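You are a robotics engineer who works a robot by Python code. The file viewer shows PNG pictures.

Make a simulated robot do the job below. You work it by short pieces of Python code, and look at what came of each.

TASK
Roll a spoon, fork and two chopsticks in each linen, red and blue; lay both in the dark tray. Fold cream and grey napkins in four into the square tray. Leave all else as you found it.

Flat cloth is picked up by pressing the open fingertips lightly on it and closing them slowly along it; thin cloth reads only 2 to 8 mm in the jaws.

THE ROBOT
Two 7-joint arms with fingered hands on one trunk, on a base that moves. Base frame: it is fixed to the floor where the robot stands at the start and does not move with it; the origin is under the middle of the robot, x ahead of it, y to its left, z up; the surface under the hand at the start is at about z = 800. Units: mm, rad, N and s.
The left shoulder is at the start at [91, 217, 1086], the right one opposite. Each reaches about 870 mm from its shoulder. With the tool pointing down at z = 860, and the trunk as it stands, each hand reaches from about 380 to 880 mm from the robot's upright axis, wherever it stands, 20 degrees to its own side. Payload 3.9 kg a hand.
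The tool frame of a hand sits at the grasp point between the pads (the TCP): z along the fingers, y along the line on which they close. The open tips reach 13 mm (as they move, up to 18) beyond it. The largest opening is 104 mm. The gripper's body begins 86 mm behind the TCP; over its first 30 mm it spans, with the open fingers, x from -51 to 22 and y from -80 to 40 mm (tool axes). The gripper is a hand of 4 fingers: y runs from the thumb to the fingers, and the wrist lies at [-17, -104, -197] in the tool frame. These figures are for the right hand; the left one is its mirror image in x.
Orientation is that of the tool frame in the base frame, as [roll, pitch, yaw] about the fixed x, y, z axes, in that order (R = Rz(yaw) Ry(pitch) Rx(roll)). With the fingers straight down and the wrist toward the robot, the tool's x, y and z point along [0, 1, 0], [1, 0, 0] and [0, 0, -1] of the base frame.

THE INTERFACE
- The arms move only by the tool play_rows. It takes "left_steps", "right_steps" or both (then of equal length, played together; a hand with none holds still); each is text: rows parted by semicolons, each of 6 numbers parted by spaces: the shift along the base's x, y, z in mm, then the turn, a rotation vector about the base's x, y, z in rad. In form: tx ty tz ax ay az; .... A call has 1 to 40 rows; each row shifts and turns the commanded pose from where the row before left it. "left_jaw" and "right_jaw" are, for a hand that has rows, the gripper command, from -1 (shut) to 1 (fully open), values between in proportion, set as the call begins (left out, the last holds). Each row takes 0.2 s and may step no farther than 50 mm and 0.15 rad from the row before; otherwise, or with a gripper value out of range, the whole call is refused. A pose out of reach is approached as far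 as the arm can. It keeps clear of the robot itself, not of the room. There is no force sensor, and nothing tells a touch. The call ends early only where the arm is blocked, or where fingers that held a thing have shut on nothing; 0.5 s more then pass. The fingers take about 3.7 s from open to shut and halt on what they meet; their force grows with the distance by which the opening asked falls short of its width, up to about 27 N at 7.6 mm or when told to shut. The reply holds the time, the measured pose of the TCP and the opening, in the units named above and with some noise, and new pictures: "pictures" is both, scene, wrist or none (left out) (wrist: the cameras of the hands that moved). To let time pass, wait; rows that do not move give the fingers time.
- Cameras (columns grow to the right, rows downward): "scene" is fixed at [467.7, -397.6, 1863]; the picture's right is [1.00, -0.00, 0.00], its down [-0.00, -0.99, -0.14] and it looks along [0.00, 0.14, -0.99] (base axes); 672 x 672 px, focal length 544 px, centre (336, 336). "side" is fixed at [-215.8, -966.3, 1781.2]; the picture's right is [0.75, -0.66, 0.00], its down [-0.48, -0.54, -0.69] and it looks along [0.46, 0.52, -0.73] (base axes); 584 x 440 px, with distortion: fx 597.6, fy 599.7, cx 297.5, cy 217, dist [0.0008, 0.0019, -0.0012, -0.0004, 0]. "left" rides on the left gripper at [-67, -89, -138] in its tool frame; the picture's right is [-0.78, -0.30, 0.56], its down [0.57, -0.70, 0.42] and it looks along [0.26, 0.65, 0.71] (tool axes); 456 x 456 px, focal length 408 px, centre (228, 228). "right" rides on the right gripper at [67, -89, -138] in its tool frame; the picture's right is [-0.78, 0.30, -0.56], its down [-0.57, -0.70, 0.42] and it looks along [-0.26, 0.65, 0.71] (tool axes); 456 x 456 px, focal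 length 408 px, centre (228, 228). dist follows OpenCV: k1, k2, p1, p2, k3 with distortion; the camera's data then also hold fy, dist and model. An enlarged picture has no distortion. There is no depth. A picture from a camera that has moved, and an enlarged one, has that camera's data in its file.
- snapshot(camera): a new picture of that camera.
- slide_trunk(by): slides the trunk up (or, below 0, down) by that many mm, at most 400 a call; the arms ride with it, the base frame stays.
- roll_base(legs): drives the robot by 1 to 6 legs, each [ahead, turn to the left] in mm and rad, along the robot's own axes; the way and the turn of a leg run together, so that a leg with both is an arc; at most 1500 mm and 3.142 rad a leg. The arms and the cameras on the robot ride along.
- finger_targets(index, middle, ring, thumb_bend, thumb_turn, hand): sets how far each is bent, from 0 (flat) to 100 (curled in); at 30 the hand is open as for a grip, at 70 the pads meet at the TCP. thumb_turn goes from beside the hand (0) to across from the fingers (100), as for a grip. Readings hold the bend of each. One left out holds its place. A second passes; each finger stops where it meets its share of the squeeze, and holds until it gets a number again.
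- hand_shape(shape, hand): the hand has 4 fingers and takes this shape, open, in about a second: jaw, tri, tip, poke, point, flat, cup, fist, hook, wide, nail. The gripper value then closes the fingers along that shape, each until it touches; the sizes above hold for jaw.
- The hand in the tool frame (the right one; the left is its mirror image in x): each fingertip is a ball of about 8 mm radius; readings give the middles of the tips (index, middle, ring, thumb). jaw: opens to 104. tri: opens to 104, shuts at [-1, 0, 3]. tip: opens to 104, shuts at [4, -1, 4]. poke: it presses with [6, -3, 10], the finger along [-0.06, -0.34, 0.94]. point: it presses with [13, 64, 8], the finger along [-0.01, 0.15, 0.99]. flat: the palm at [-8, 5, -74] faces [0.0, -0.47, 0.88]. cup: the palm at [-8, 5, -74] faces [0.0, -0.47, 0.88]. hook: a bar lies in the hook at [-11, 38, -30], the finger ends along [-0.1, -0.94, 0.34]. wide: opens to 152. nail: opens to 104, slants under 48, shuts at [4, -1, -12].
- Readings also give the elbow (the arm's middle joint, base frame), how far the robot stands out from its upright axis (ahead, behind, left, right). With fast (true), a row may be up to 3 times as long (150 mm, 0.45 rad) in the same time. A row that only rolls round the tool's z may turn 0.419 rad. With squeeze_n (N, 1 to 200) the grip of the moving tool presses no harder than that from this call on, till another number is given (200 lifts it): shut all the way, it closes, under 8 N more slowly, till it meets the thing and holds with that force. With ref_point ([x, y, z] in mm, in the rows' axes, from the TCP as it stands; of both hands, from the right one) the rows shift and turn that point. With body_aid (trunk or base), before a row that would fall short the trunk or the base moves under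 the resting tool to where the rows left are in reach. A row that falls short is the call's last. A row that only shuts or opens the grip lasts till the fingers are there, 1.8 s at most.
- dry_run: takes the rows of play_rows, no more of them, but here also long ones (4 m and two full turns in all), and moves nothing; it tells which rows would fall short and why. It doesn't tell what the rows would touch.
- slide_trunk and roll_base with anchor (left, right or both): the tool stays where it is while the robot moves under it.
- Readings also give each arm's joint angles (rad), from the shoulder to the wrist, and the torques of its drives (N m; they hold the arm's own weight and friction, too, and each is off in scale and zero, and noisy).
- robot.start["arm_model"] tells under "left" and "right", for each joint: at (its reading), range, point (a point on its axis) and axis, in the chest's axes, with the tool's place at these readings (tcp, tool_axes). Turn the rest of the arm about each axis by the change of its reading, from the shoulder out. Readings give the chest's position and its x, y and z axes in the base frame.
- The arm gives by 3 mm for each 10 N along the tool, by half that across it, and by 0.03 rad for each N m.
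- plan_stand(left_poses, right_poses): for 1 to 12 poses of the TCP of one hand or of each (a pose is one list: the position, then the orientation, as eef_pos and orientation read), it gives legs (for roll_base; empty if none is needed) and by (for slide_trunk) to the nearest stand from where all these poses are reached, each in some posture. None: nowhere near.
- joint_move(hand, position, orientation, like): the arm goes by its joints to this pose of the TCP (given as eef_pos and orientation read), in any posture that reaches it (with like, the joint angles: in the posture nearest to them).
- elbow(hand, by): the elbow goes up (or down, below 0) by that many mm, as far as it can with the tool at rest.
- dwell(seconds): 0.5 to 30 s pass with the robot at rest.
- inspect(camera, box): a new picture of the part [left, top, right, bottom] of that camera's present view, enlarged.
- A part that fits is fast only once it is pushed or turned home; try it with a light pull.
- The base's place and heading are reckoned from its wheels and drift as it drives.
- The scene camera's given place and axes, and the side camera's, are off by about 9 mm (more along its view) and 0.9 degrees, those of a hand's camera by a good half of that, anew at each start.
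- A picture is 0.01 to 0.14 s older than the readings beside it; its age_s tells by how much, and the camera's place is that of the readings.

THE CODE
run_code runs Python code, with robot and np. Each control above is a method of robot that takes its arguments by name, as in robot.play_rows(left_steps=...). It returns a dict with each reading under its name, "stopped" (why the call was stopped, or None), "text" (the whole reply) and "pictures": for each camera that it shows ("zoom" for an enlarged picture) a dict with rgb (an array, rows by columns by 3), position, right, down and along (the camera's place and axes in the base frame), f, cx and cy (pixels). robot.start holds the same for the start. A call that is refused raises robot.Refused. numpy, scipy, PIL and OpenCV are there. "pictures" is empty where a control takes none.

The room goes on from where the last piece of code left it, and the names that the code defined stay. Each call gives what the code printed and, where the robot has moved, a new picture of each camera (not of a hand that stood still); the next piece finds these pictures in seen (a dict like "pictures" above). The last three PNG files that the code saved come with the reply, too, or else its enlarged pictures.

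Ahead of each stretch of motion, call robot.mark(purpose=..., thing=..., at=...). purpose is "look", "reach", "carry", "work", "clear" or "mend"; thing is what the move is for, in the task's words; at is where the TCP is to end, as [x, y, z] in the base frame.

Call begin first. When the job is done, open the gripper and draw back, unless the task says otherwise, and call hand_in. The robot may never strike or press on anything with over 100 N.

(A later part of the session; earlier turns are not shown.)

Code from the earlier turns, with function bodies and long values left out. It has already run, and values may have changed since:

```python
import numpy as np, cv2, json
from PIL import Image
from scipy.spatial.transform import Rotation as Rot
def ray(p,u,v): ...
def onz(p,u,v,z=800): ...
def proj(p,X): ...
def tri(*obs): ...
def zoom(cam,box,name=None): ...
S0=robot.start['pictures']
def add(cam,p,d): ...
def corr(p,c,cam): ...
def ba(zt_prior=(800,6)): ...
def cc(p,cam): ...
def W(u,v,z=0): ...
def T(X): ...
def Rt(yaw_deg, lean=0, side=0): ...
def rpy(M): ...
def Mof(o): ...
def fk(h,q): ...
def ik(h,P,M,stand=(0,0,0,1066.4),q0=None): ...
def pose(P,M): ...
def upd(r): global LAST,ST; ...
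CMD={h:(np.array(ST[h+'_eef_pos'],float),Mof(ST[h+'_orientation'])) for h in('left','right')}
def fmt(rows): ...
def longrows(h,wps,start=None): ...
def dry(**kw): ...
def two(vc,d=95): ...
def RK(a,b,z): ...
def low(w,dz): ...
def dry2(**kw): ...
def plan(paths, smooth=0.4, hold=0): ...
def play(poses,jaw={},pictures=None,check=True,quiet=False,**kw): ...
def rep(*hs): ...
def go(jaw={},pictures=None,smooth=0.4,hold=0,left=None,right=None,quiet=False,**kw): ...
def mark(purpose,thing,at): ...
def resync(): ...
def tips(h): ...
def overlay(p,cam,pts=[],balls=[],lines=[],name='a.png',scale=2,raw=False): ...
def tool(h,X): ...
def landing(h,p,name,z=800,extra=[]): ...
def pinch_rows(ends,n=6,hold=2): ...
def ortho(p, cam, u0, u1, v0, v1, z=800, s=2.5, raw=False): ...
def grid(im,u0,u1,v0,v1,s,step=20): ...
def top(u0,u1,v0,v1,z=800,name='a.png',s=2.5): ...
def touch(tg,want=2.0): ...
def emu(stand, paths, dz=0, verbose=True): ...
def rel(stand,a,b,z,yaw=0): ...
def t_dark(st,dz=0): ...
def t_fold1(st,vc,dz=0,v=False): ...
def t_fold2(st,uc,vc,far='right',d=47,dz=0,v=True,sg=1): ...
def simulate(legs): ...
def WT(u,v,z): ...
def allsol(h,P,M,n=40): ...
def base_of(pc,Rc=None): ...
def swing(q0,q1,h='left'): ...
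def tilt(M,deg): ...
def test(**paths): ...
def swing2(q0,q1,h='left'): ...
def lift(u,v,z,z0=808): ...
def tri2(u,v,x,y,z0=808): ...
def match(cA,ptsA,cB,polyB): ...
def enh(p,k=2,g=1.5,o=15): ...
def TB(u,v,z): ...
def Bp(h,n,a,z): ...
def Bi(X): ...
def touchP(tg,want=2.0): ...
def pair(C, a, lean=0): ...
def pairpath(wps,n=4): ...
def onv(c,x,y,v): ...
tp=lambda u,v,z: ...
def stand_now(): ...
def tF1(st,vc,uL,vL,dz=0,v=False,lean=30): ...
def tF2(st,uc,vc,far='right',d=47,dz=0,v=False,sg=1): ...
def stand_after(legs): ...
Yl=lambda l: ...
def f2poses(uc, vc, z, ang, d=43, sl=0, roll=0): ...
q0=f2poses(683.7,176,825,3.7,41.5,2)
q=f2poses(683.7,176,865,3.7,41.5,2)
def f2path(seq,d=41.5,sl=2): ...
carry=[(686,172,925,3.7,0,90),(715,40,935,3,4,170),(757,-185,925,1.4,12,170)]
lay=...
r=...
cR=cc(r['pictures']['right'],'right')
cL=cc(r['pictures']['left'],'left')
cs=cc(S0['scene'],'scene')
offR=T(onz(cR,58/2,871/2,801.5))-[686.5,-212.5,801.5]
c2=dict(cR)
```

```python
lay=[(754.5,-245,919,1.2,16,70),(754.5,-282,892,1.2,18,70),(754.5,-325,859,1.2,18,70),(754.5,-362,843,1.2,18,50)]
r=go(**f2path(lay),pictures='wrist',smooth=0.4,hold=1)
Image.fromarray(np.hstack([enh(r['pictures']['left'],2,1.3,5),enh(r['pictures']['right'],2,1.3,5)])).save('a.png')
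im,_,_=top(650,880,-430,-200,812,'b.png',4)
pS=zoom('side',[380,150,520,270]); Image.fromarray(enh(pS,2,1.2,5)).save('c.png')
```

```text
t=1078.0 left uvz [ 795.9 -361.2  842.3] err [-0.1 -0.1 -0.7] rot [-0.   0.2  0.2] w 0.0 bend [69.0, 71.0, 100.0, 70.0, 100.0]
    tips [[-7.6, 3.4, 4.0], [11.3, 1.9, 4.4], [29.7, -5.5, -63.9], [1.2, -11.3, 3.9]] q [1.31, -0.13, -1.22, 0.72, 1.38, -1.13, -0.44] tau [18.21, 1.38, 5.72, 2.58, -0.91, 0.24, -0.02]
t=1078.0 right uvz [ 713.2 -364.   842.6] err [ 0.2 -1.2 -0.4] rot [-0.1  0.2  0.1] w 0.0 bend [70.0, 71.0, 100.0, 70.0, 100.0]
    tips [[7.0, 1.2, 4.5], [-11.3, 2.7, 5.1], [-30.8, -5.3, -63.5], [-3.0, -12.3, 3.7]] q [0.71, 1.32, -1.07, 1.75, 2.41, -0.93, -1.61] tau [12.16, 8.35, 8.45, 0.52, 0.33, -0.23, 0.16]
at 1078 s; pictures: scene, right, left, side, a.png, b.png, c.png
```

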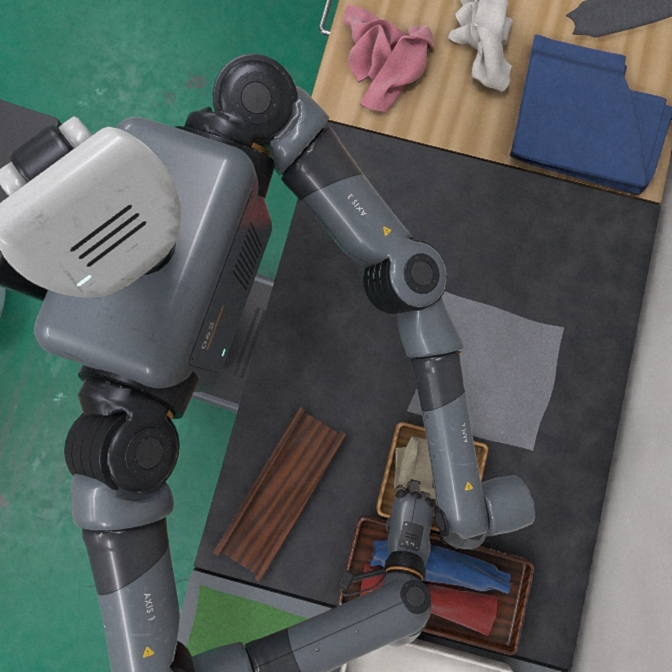

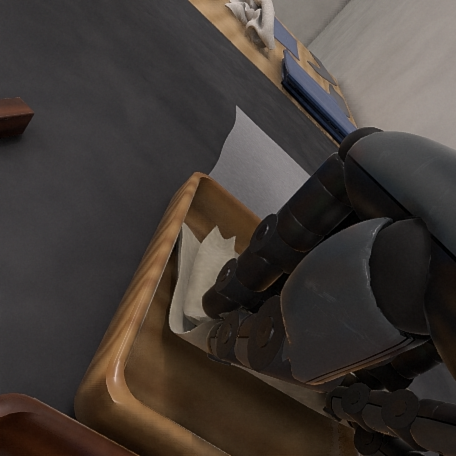

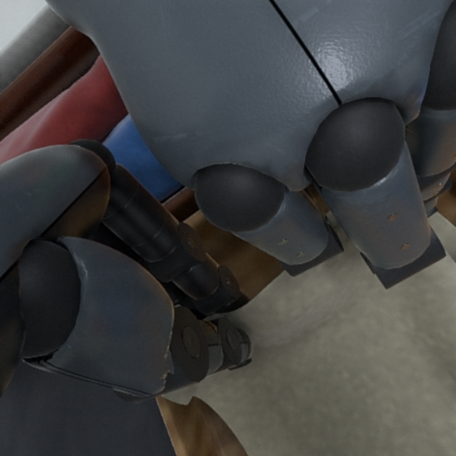

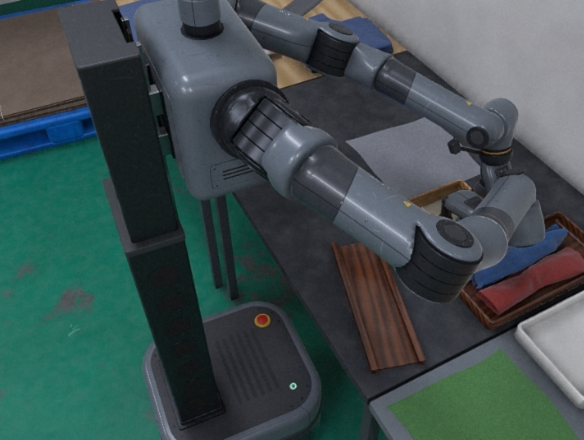

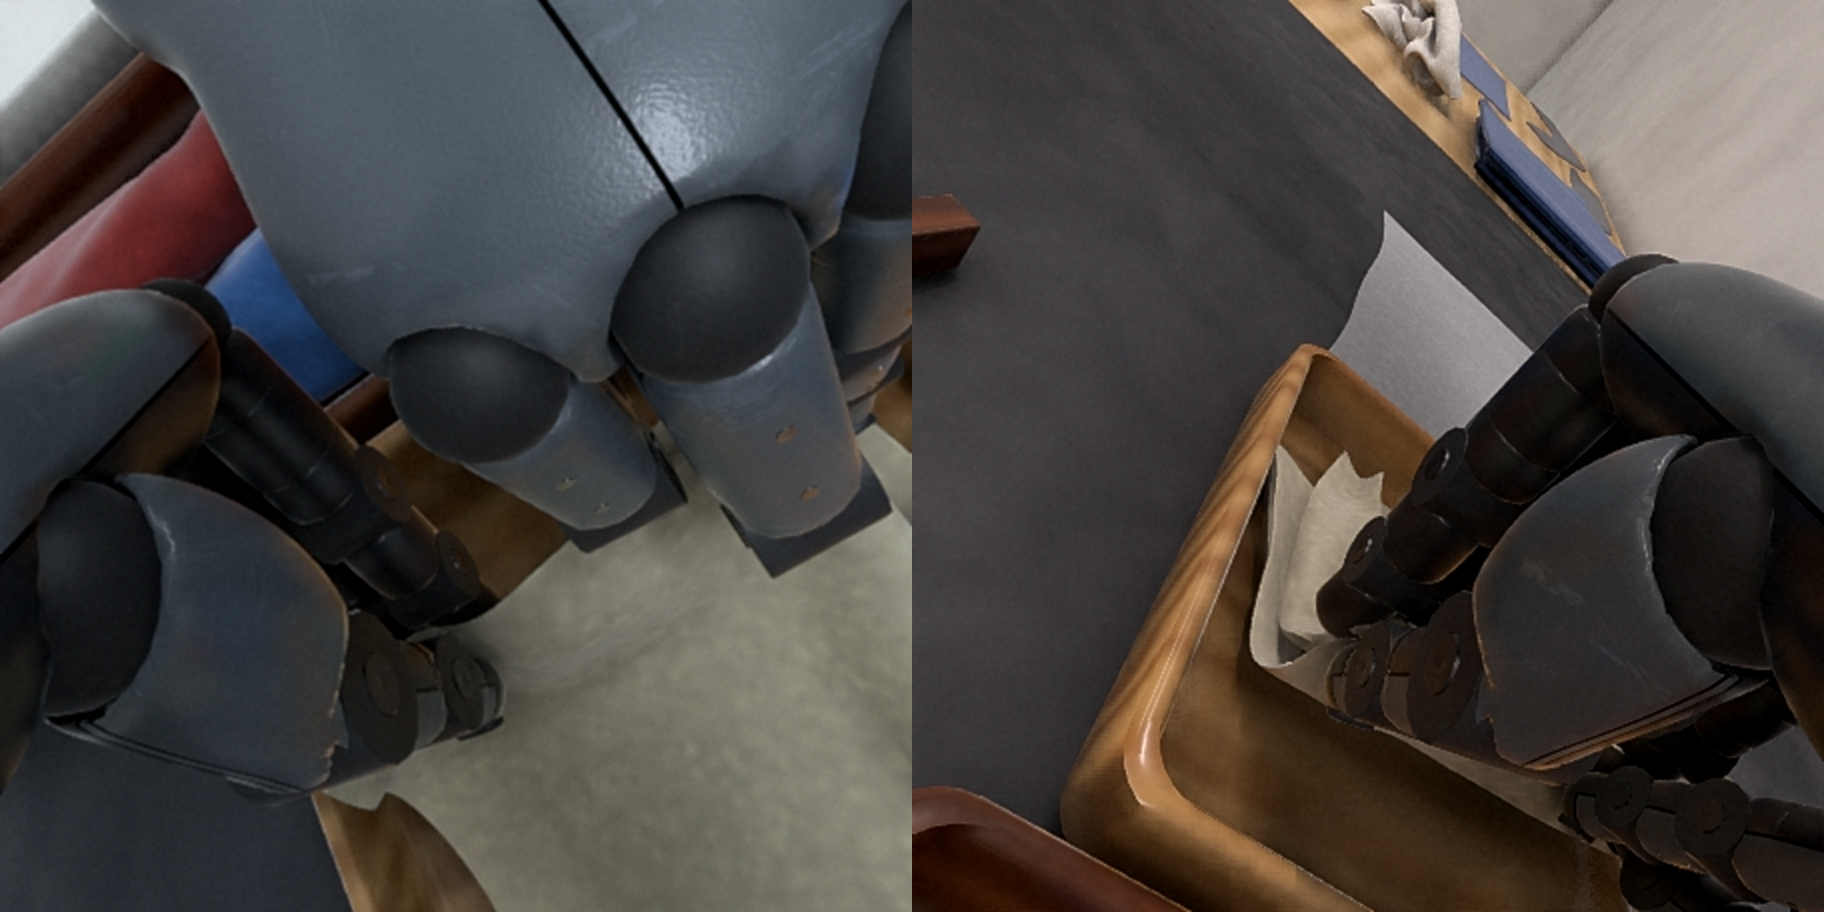

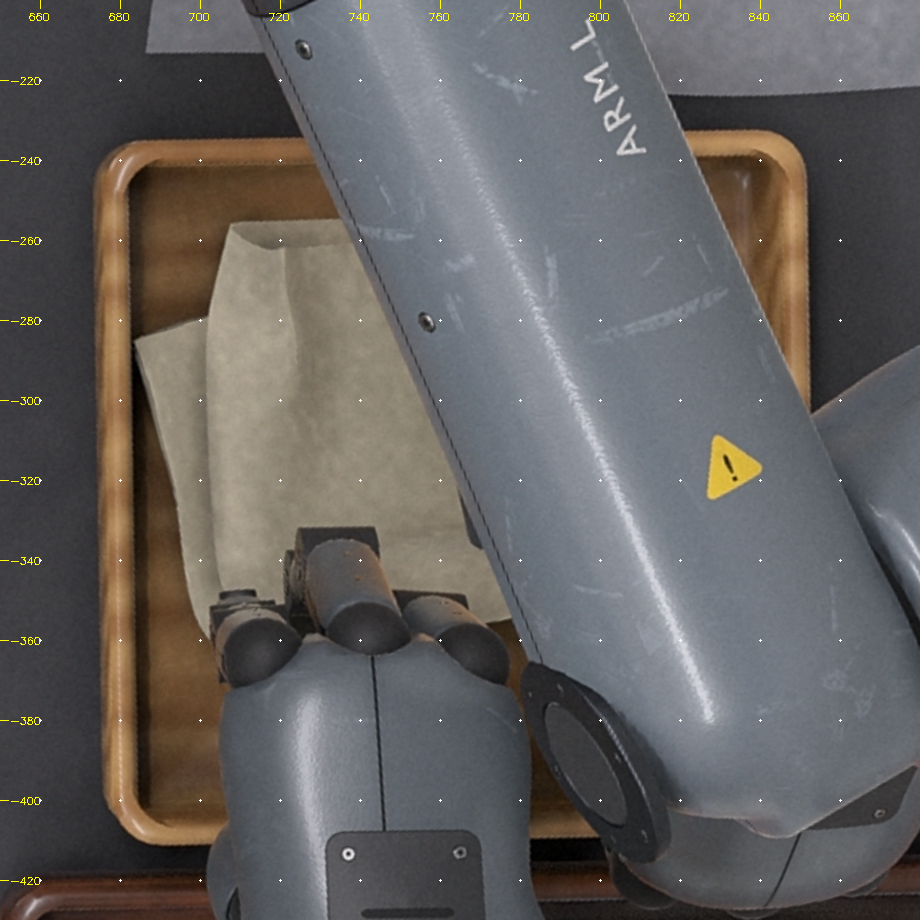

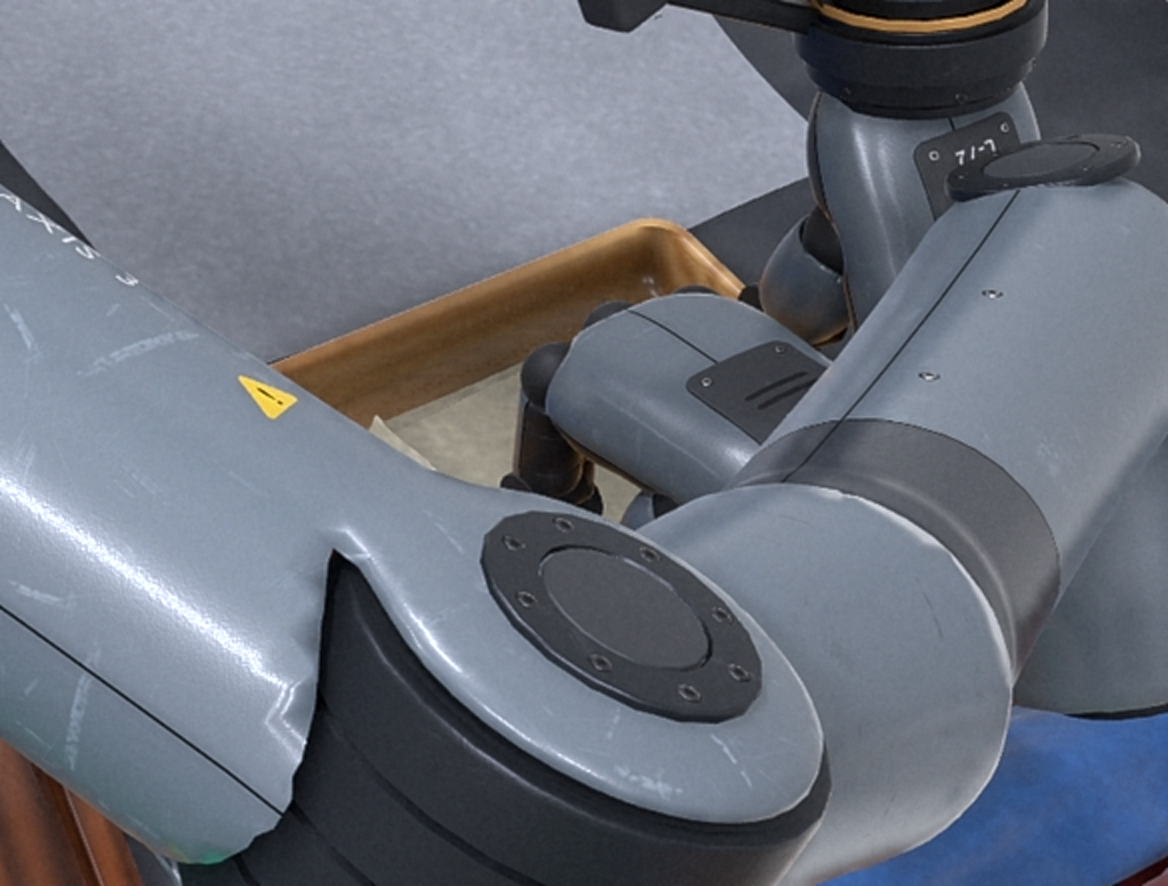

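```python
back=[(755,-335,885,1.2,16,90),(756,-285,945,1.2,14,120),(757,-205,945,1.2,16,120)]
lay=[(757,-208,918,1.2,20,70),(757,-238,896,1.2,20,70),(757,-268,866,1.2,18,70),(757,-300,845,1.2,16,70),(757,-335,833,1.2,14,55)]
if test(**f2path(back+lay+[(757,-367,828,1.2,12,45)])):
    mark('mend','cream napkin',f2poses(757,-367,828,1.2,41.5,2,12)['right'][0])
    r=go(**f2path(back+lay),pictures='wrist',smooth=0.4)
    Image.fromarray(np.hstack([enh(r['pictures']['left'],2,1.3,5),enh(r['pictures']['right'],2,1.3,5)])).save('a.png')
    im,_,_=top(650,880,-430,-200,812,'b.png',4)
    pS=zoom('side',[380,150,520,270]); Image.fromarray(enh(pS,2,1.2,5)).save('c.png')
```

```text
29 every row is in reach
t=1083.6 left uvz [ 798.4 -333.4  832.8] err [-0.1  0.7 -0.2] rot [ 0.3 -0.1  0.2] w 0.0 bend [69.0, 71.0, 100.0, 70.0, 100.0]
    tips [[-7.6, 3.4, 4.0], [11.3, 1.9, 4.4], [29.7, -5.5, -63.9], [1.2, -11.3, 3.9]] q [1.24, 0.06, -1.28, 0.99, 1.39, -1.05, -0.39] tau [18.32, 1.39, 7.18, 2.64, -1.06, 0.35, -0.01]
t=1083.6 right uvz [ 715.3 -336.3  832.1] err [-0.2 -0.4 -0.9] rot [ 0.  -0.2  0.2] w 0.0 bend [70.0, 71.0, 100.0, 70.0, 100.0]
    tips [[7.0, 1.2, 4.5], [-11.3, 2.7, 5.1], [-30.8, -5.3, -63.5], [-3.0, -12.3, 3.7]] q [0.75, 1.28, -1.12, 1.82, 2.27, -0.84, -1.47] tau [13.04, 7.37, 7.98, 1.38, 0.17, -0.22, 0.22]
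at 1084 s; pictures: scene, right, left, side, a.png, b.png, c.png
```

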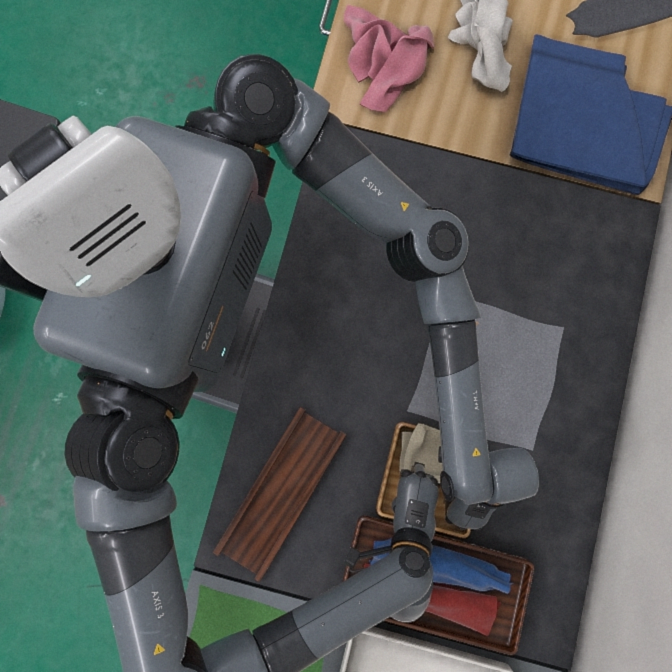

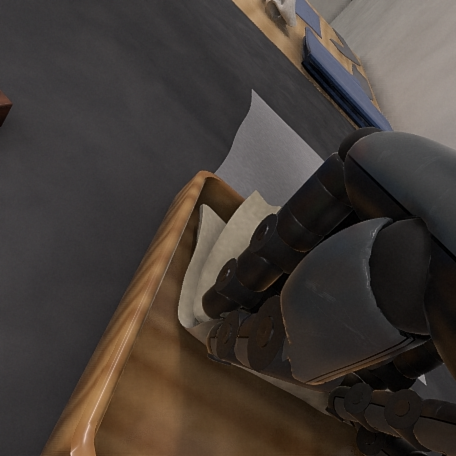

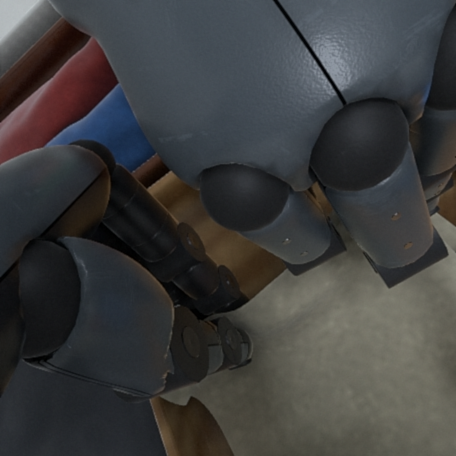

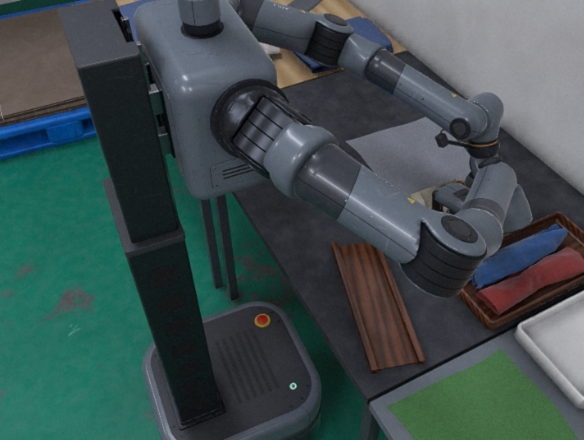

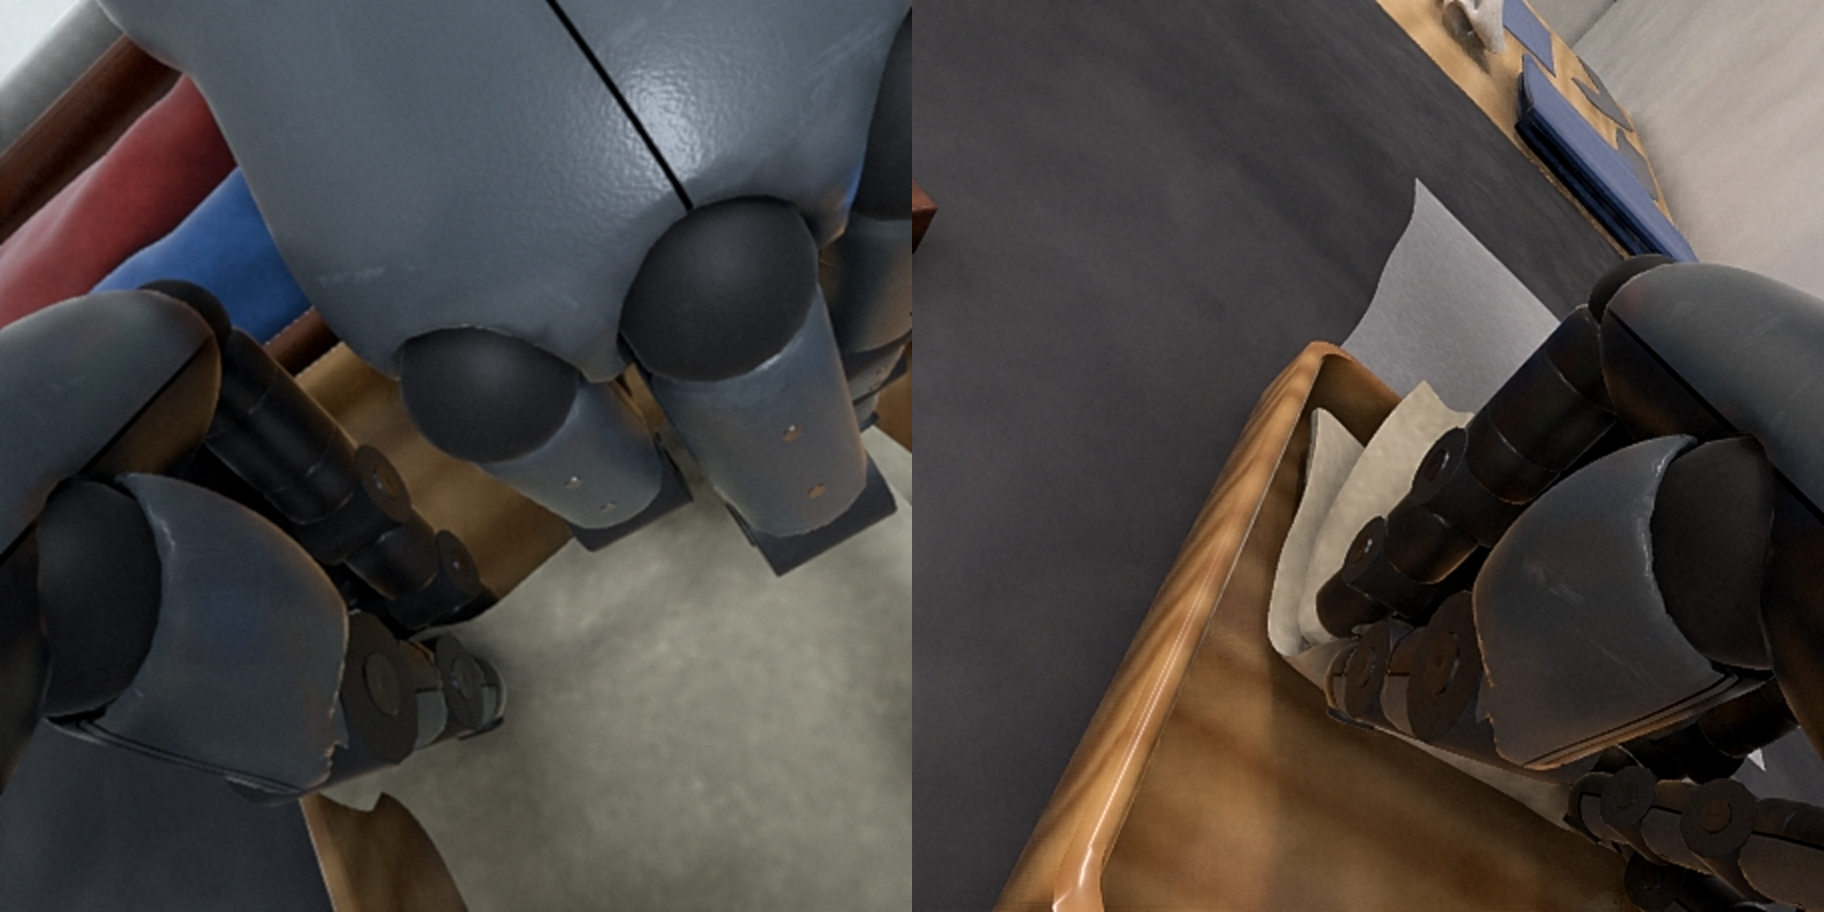

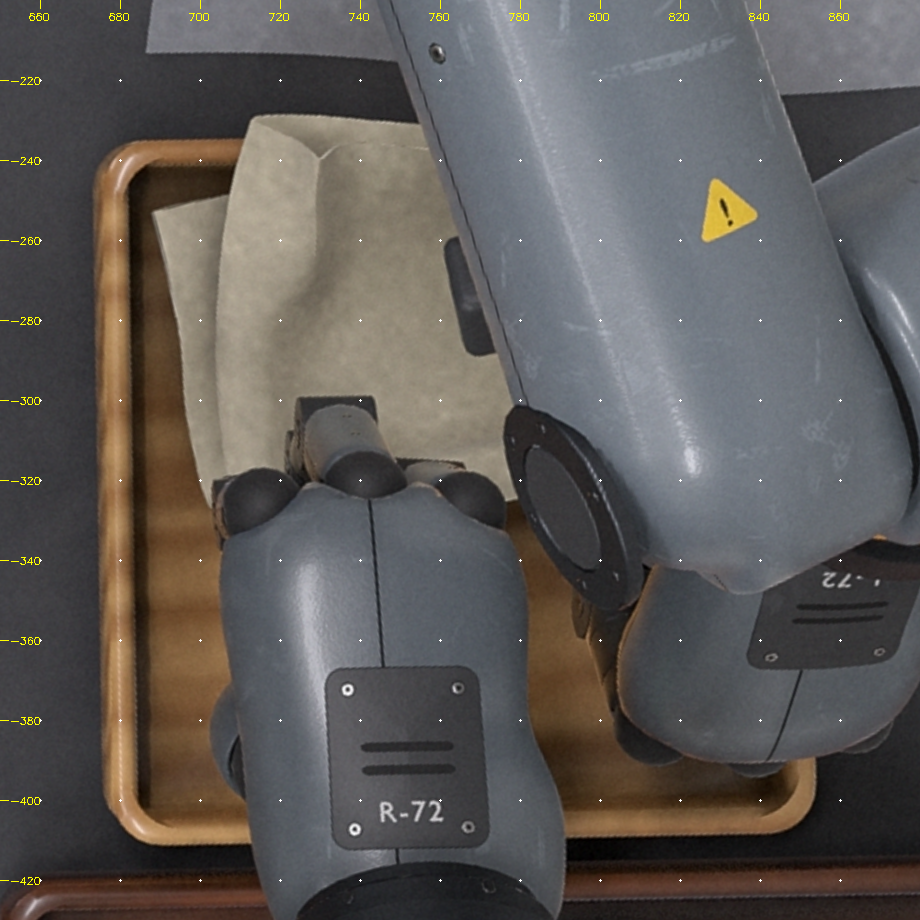

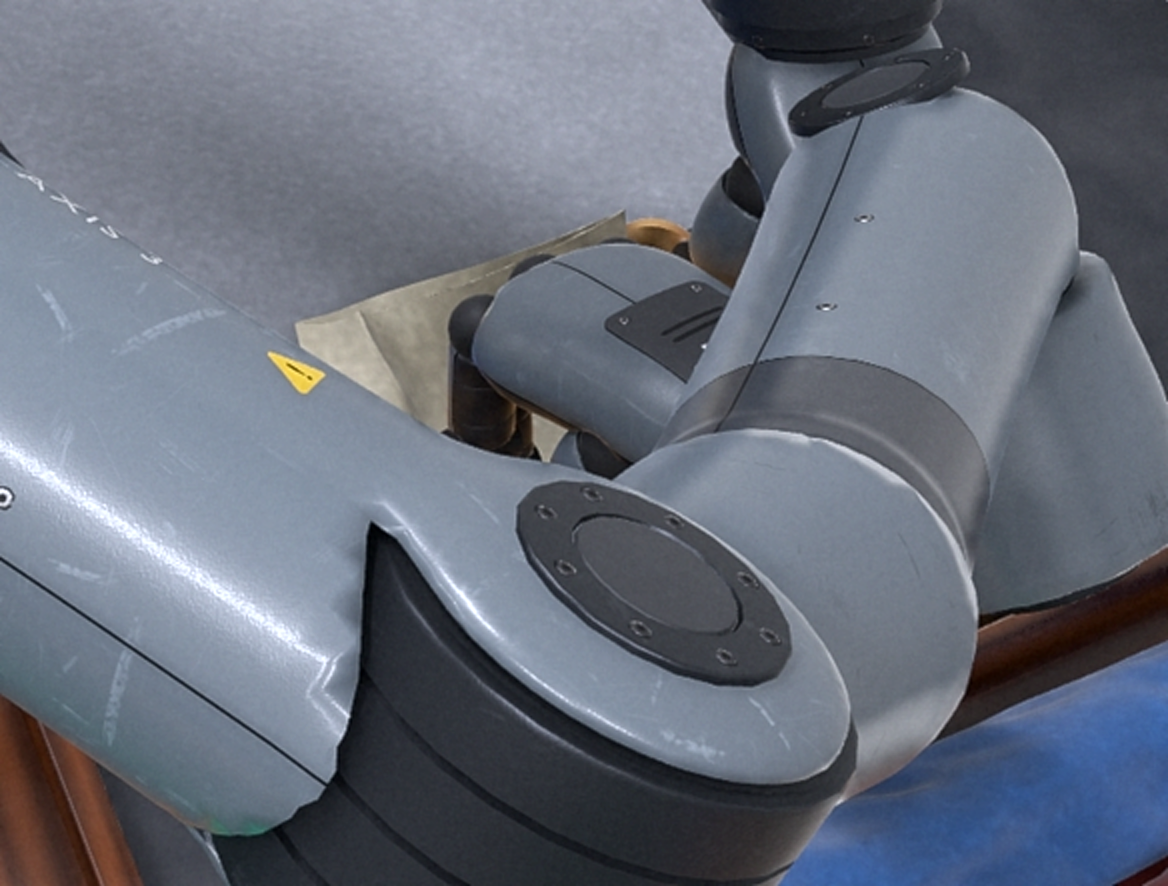

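```python
for rho,z in ((35,846),(45,852),(52,858)):
    print(rho,end=' ')
    test(**f2path([(757,-345,(833+z)/2+2,1.2,(14+rho)/2,40),(757,-356,z,1.2,rho,40),(757,-362,z+4,1.2,rho,40),(757,-362,z+40,1.2,rho-10,40)]))
    q=f2poses(757,-356,z,1.2,41.5,2,rho)
    for h,pts in (('right',[(0,-30,-20),(0,-50,-50),(0,-80,-86),(67,-89,-138),(-17,-104,-197)]),('left',[(0,25,-28),(0,40,-65),(0,40,-116),(17,-104,-197)])):
        print('   ',h,[T(q[h][0]+q[h][1]@np.array(p)).round().tolist() for p in pts])
```

```text
35 11 left hand would fall short: row 4, 5 (row 4: the arm is stretched; short by 8.0 mm and 0.105 rad; another posture of the arm reaches the last pose; with body_aid the robot looks for a place from which the rows are in reach)
    right [[716.0, -393.0, 845.0], [715.0, -426.0, 859.0], [715.0, -472.0, 871.0], [647.0, -509.0, 907.0], [730.0, -554.0, 949.0]]
    left [[800.0, -392.0, 854.0], [802.0, -425.0, 876.0], [805.0, -455.0, 917.0], [823.0, -384.0, 1066.0]]
45 12 left hand would fall short: row 4, 5, 6 (row 4: the arm is stretched; short by 7.0 mm and 0.122 rad; no clear posture reaches the last pose from here; it does with the base 200.0 mm ahead and 0.0 to the left; it does with the tool turned by [-0.436, -0.209, -0.209] rad about the base axes; with body
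    right [[716.0, -392.0, 845.0], [715.0, -428.0, 852.0], [715.0, -474.0, 857.0], [647.0, -517.0, 886.0], [730.0, -569.0, 920.0]]
    left [[800.0, -393.0, 854.0], [802.0, -429.0, 869.0], [805.0, -466.0, 905.0], [824.0, -421.0, 1064.0]]
52 13 left hand would fall short: row 4, 5, 6, 7 (row 4: the arm is stretched; short by 6.0 mm and 0.122 rad; no clear posture reaches the last pose from here; it does with the base 200.0 mm ahead and 0.0 to the left; it does with the tool turned by [-0.436, -0.175, -0.244] rad about the base axes; with b
    right [[716.0, -391.0, 847.0], [715.0, -427.0, 850.0], [715.0, -474.0, 849.0], [647.0, -520.0, 872.0], [730.0, -576.0, 899.0]]
    left [[800.0, -393.0, 855.0], [802.0, -431.0, 866.0], [805.0, -471.0, 897.0], [824.0, -447.0, 1060.0]]
at 1084 s; pictures: scene, side
```

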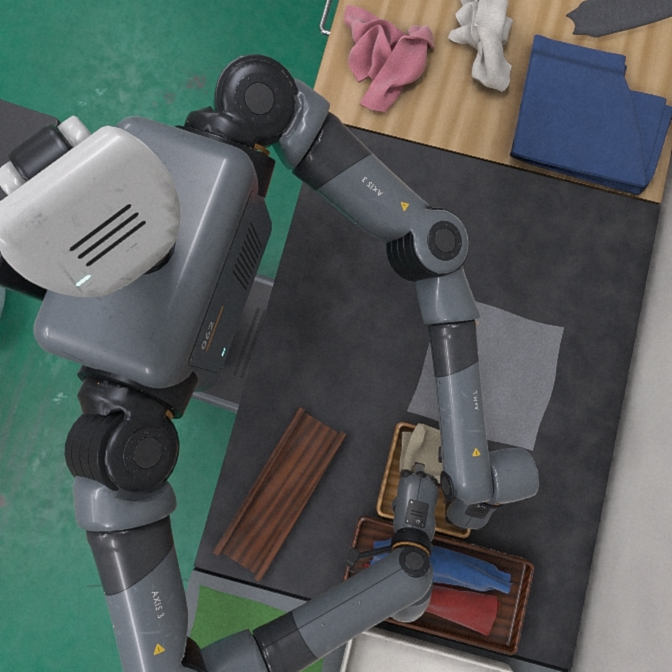

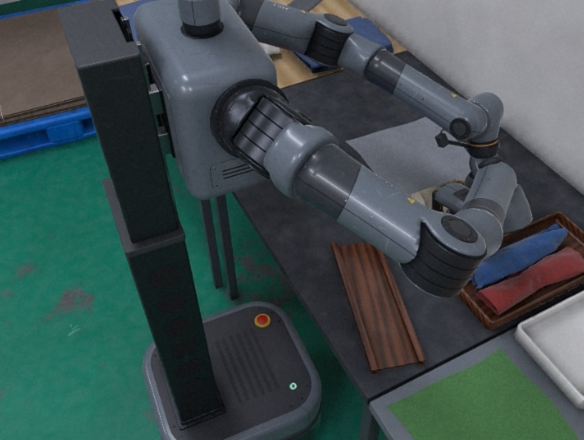

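```python
st0=stand_now()
for th in (-12,-16,-20,-25):
    s_=(st0[0],st0[1],st0[2]+th)
    seq=[f2poses(757,v,z,1.2,41.5,2,rho) for v,z,rho in ((-335,833,14),(-345,845,30),(-356,852,45),(-366,858,45),(-366,900,35))]
    print(th,end=' '); emu(s_,{h:[q[h] for q in seq] for h in('left','right')})
    seq=[f2poses(u,v,z,0,41.5,2,rho) for u,v,z,rho in ((757,-300,920,10),(690,-104,900,0),(690,-104,811,0),(757,-200,945,20))]
    a=emu(s_,{h:[q[h] for q in seq] for h in('left','right')},verbose=False)
    sq=[(820,-104,900,0),(820,-104,810,0),(820,-104,930,0),(720,-104,890,25),(650,-104,826,25),(625,-104,850,25)]
    b=emu(s_,{'right':[(W(740,-330,930),Rt(30))]+[(W(u,v-100,z),Rt(-16,l)) for u,v,z,l in sq],'left':[(W(820,-150,930),Rt(-70))]+[(W(u,v+100,z),Rt(-16,l)) for u,v,z,l in sq]},verbose=False)
    print('   grey F2',a,'grey F1',b)
```

```text
-12 (260.7, -134.1, -15.3) 0 left hand would fall short: row 3, 4 (row 3: the arm is stretched; short by 3.0 mm and 0.052 rad; another posture of the arm reaches the last pose; with body_aid the robot looks for a place from which the rows are in reach)
   grey F2 True grey F1 True
-16 (260.7, -134.1, -19.3) 0 every row is in reach
   grey F2 True grey F1 True
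-20 (260.7, -134.1, -23.3) 0 every row is in reach
   grey F2 True grey F1 True
-25 (260.7, -134.1, -28.3) 0 every row is in reach
   grey F2 True grey F1 True
at 1084 s; pictures: scene, side
```

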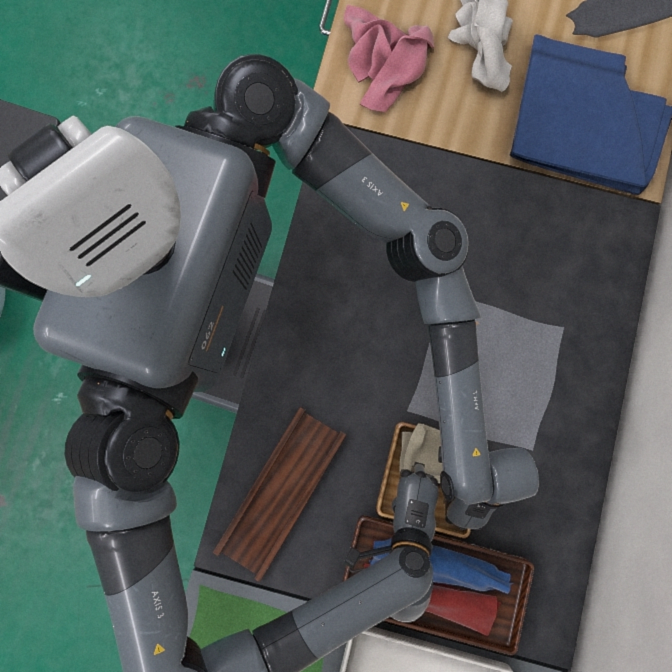

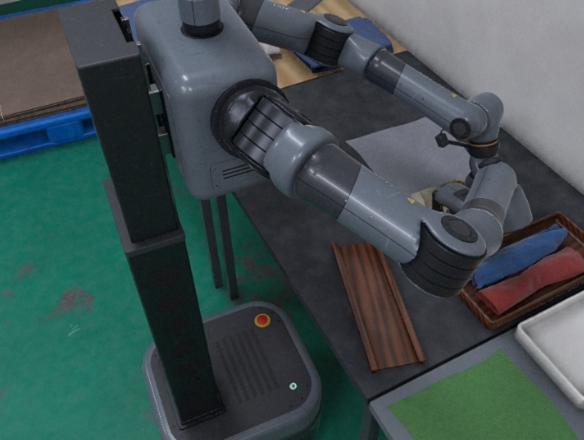

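```python
keep={h:CMD[h] for h in CMD}
mark('carry','cream napkin',f2poses(757,-356,852,1.2,41.5,2,45)['right'][0])
r=upd(robot.roll_base(legs=[[0,float(np.radians(-21))]],anchor='both')); print(r['stopped'],stand_now()); resync(); rep('left','right')
for h in keep: print(h,T(CMD[h][0]-keep[h][0]),np.degrees(Rot.from_matrix(CMD[h][1]@keep[h][1].T).magnitude()))
pL=robot.snapshot(camera='left')['pictures']['left']; pR=robot.snapshot(camera='right')['pictures']['right']
Image.fromarray(np.hstack([enh(pL,2,1.3,5),enh(pR,2,1.3,5)])).save('a.png')
im,_,_=top(650,880,-430,-200,812,'b.png',4)
```

```text
None (261.3, -135.4, -23.5)
t=1087.4 left uvz [ 800.9 -326.6  833. ] err [0. 0. 0.] rot [0. 0. 0.] w 0.0 bend [69.0, 71.0, 100.0, 70.0, 100.0]
    tips [[-7.6, 3.4, 4.0], [11.3, 1.9, 4.4], [29.7, -5.5, -63.9], [1.2, -11.3, 3.9]] q [1.03, 0.7, -1.24, 1.57, 1.28, -1.0, -0.08] tau [18.23, 4.12, 9.67, 1.92, -1.21, 0.24, -0.05]
t=1087.4 right uvz [ 718.2 -329.4  832.3] err [0. 0. 0.] rot [0. 0. 0.] w 0.0 bend [70.0, 71.0, 100.0, 70.0, 100.0]
    tips [[7.0, 1.2, 4.5], [-11.3, 2.7, 5.1], [-30.8, -5.3, -63.5], [-3.0, -12.3, 3.7]] q [1.01, 0.72, -1.21, 1.47, 2.11, -1.04, -1.42] tau [16.44, 3.98, 7.83, 2.25, 0.2, -0.15, 0.17]
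left [2.5 7.6 0. ] 0.9006127536755405
right [ 2.7  6.5 -0.7] 0.6977818334948235
at 1087 s; pictures: scene, right, left, side, a.png, b.png
```

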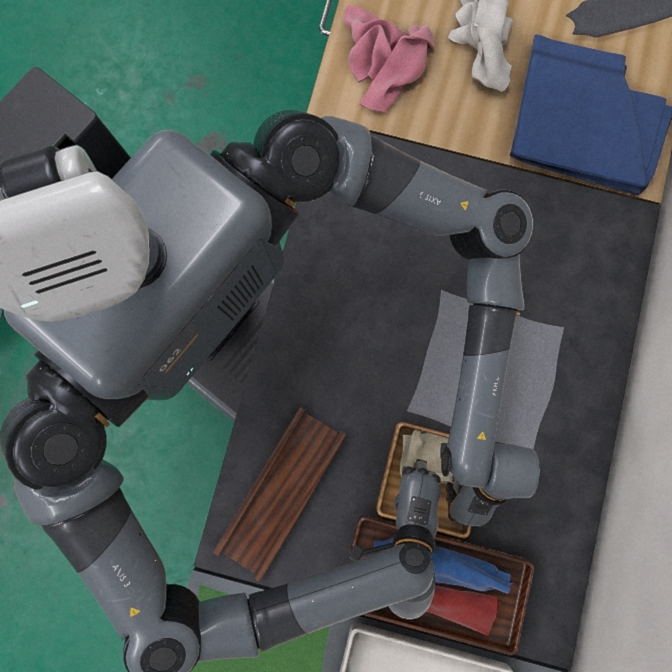

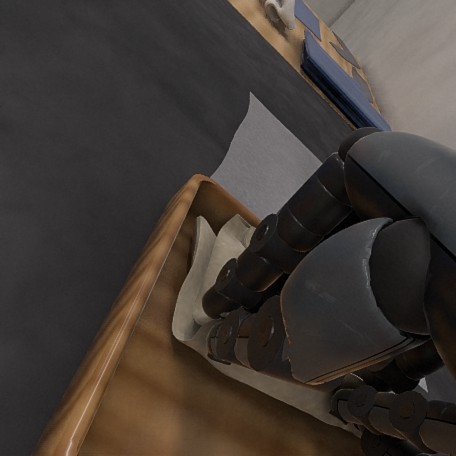

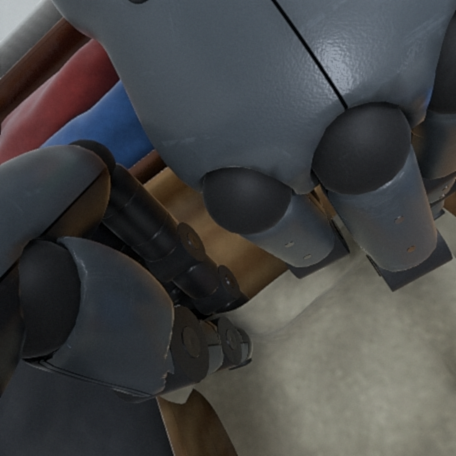

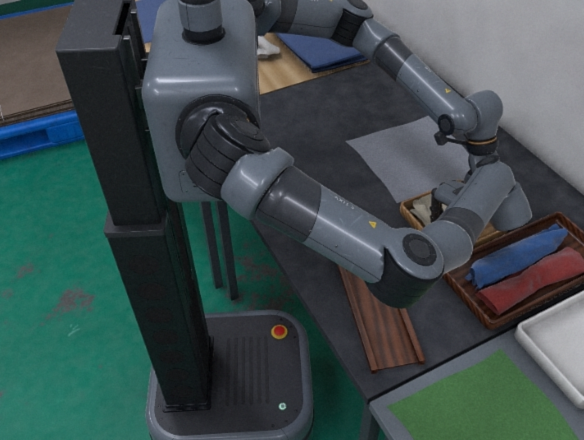

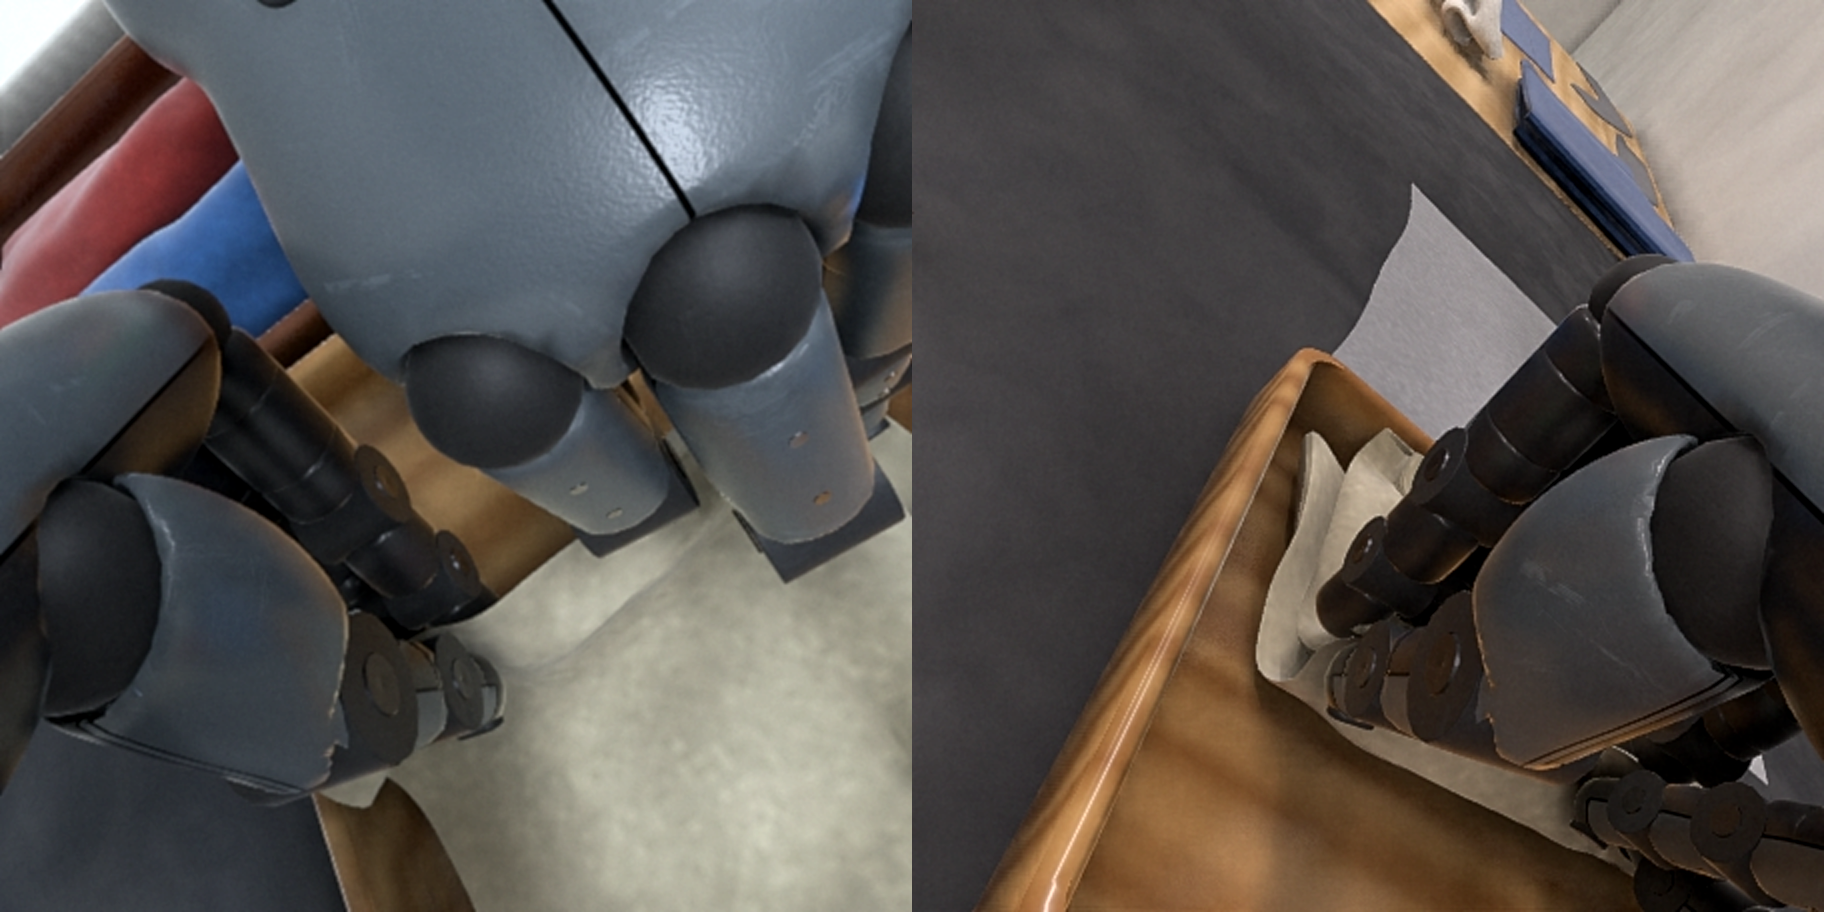

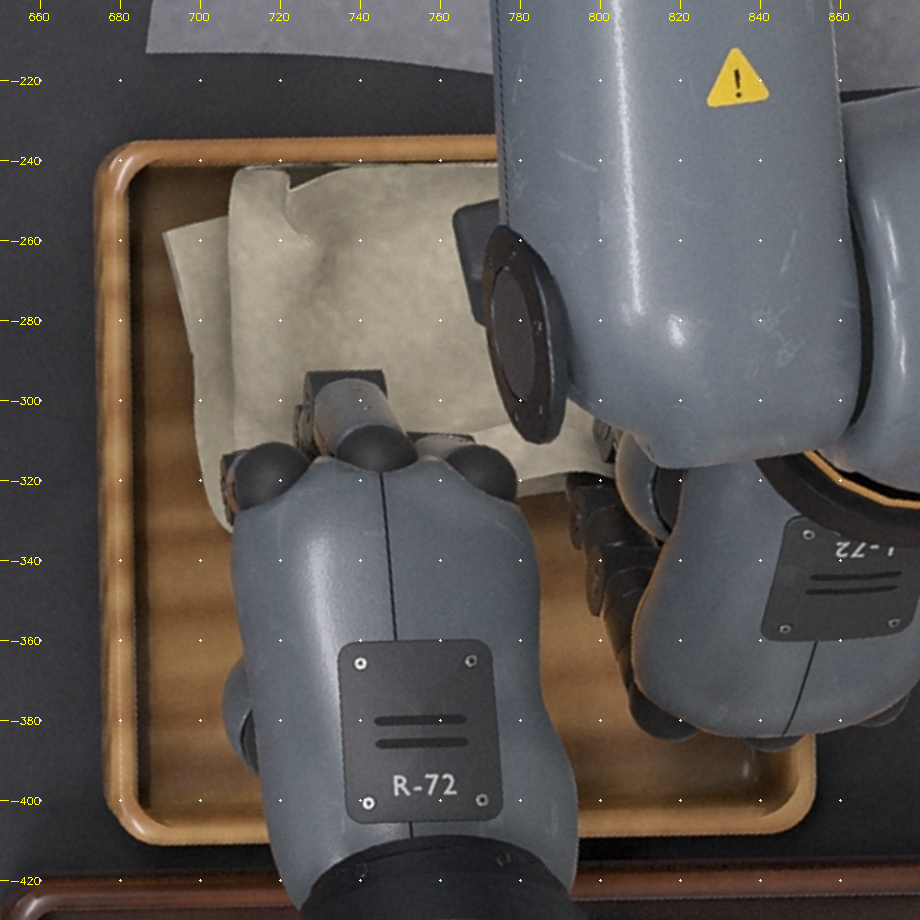

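```python
r=go(**f2path([(759,-338,843,1.2,28,40),(758,-354,851,1.2,45,40)]),pictures='wrist',hold=1)
Image.fromarray(np.hstack([enh(r['pictures']['left'],2,1.3,5),enh(r['pictures']['right'],2,1.3,5)])).save('a.png')
im,_,_=top(650,880,-430,-200,812,'b.png',4)
pS=zoom('side',[380,150,520,270]); Image.fromarray(enh(pS,2,1.2,5)).save('c.png')
```

```text
t=1089.3 left uvz [ 798.8 -352.5  851.5] err [-0.7  0.7  0.5] rot [ 0.1 -0.1 -0. ] w 0.0 bend [69.0, 71.0, 100.0, 70.0, 100.0]
    tips [[-7.6, 3.4, 4.0], [11.3, 1.9, 4.4], [29.7, -5.5, -63.9], [1.2, -11.3, 3.9]] q [1.31, 0.18, -1.38, 0.88, 1.4, -1.48, -0.17] tau [19.91, 3.64, 6.3, 1.06, -1.12, -0.17, -0.01]
t=1089.3 right uvz [ 716.4 -354.8  851.1] err [-0.1  0.1  0.1] rot [ 0.1  0.2 -0. ] w 0.0 bend [70.0, 71.0, 100.0, 70.0, 100.0]
    tips [[7.0, 1.2, 4.5], [-11.3, 2.7, 5.1], [-30.8, -5.3, -63.5], [-3.0, -12.3, 3.7]] q [0.83, 0.56, -0.88, 0.99, 2.46, -1.48, -1.8] tau [17.56, 3.99, 6.62, 3.03, 0.89, -0.45, 0.13]
at 1089 s; pictures: scene, right, left, side, a.png, b.png, c.png
```

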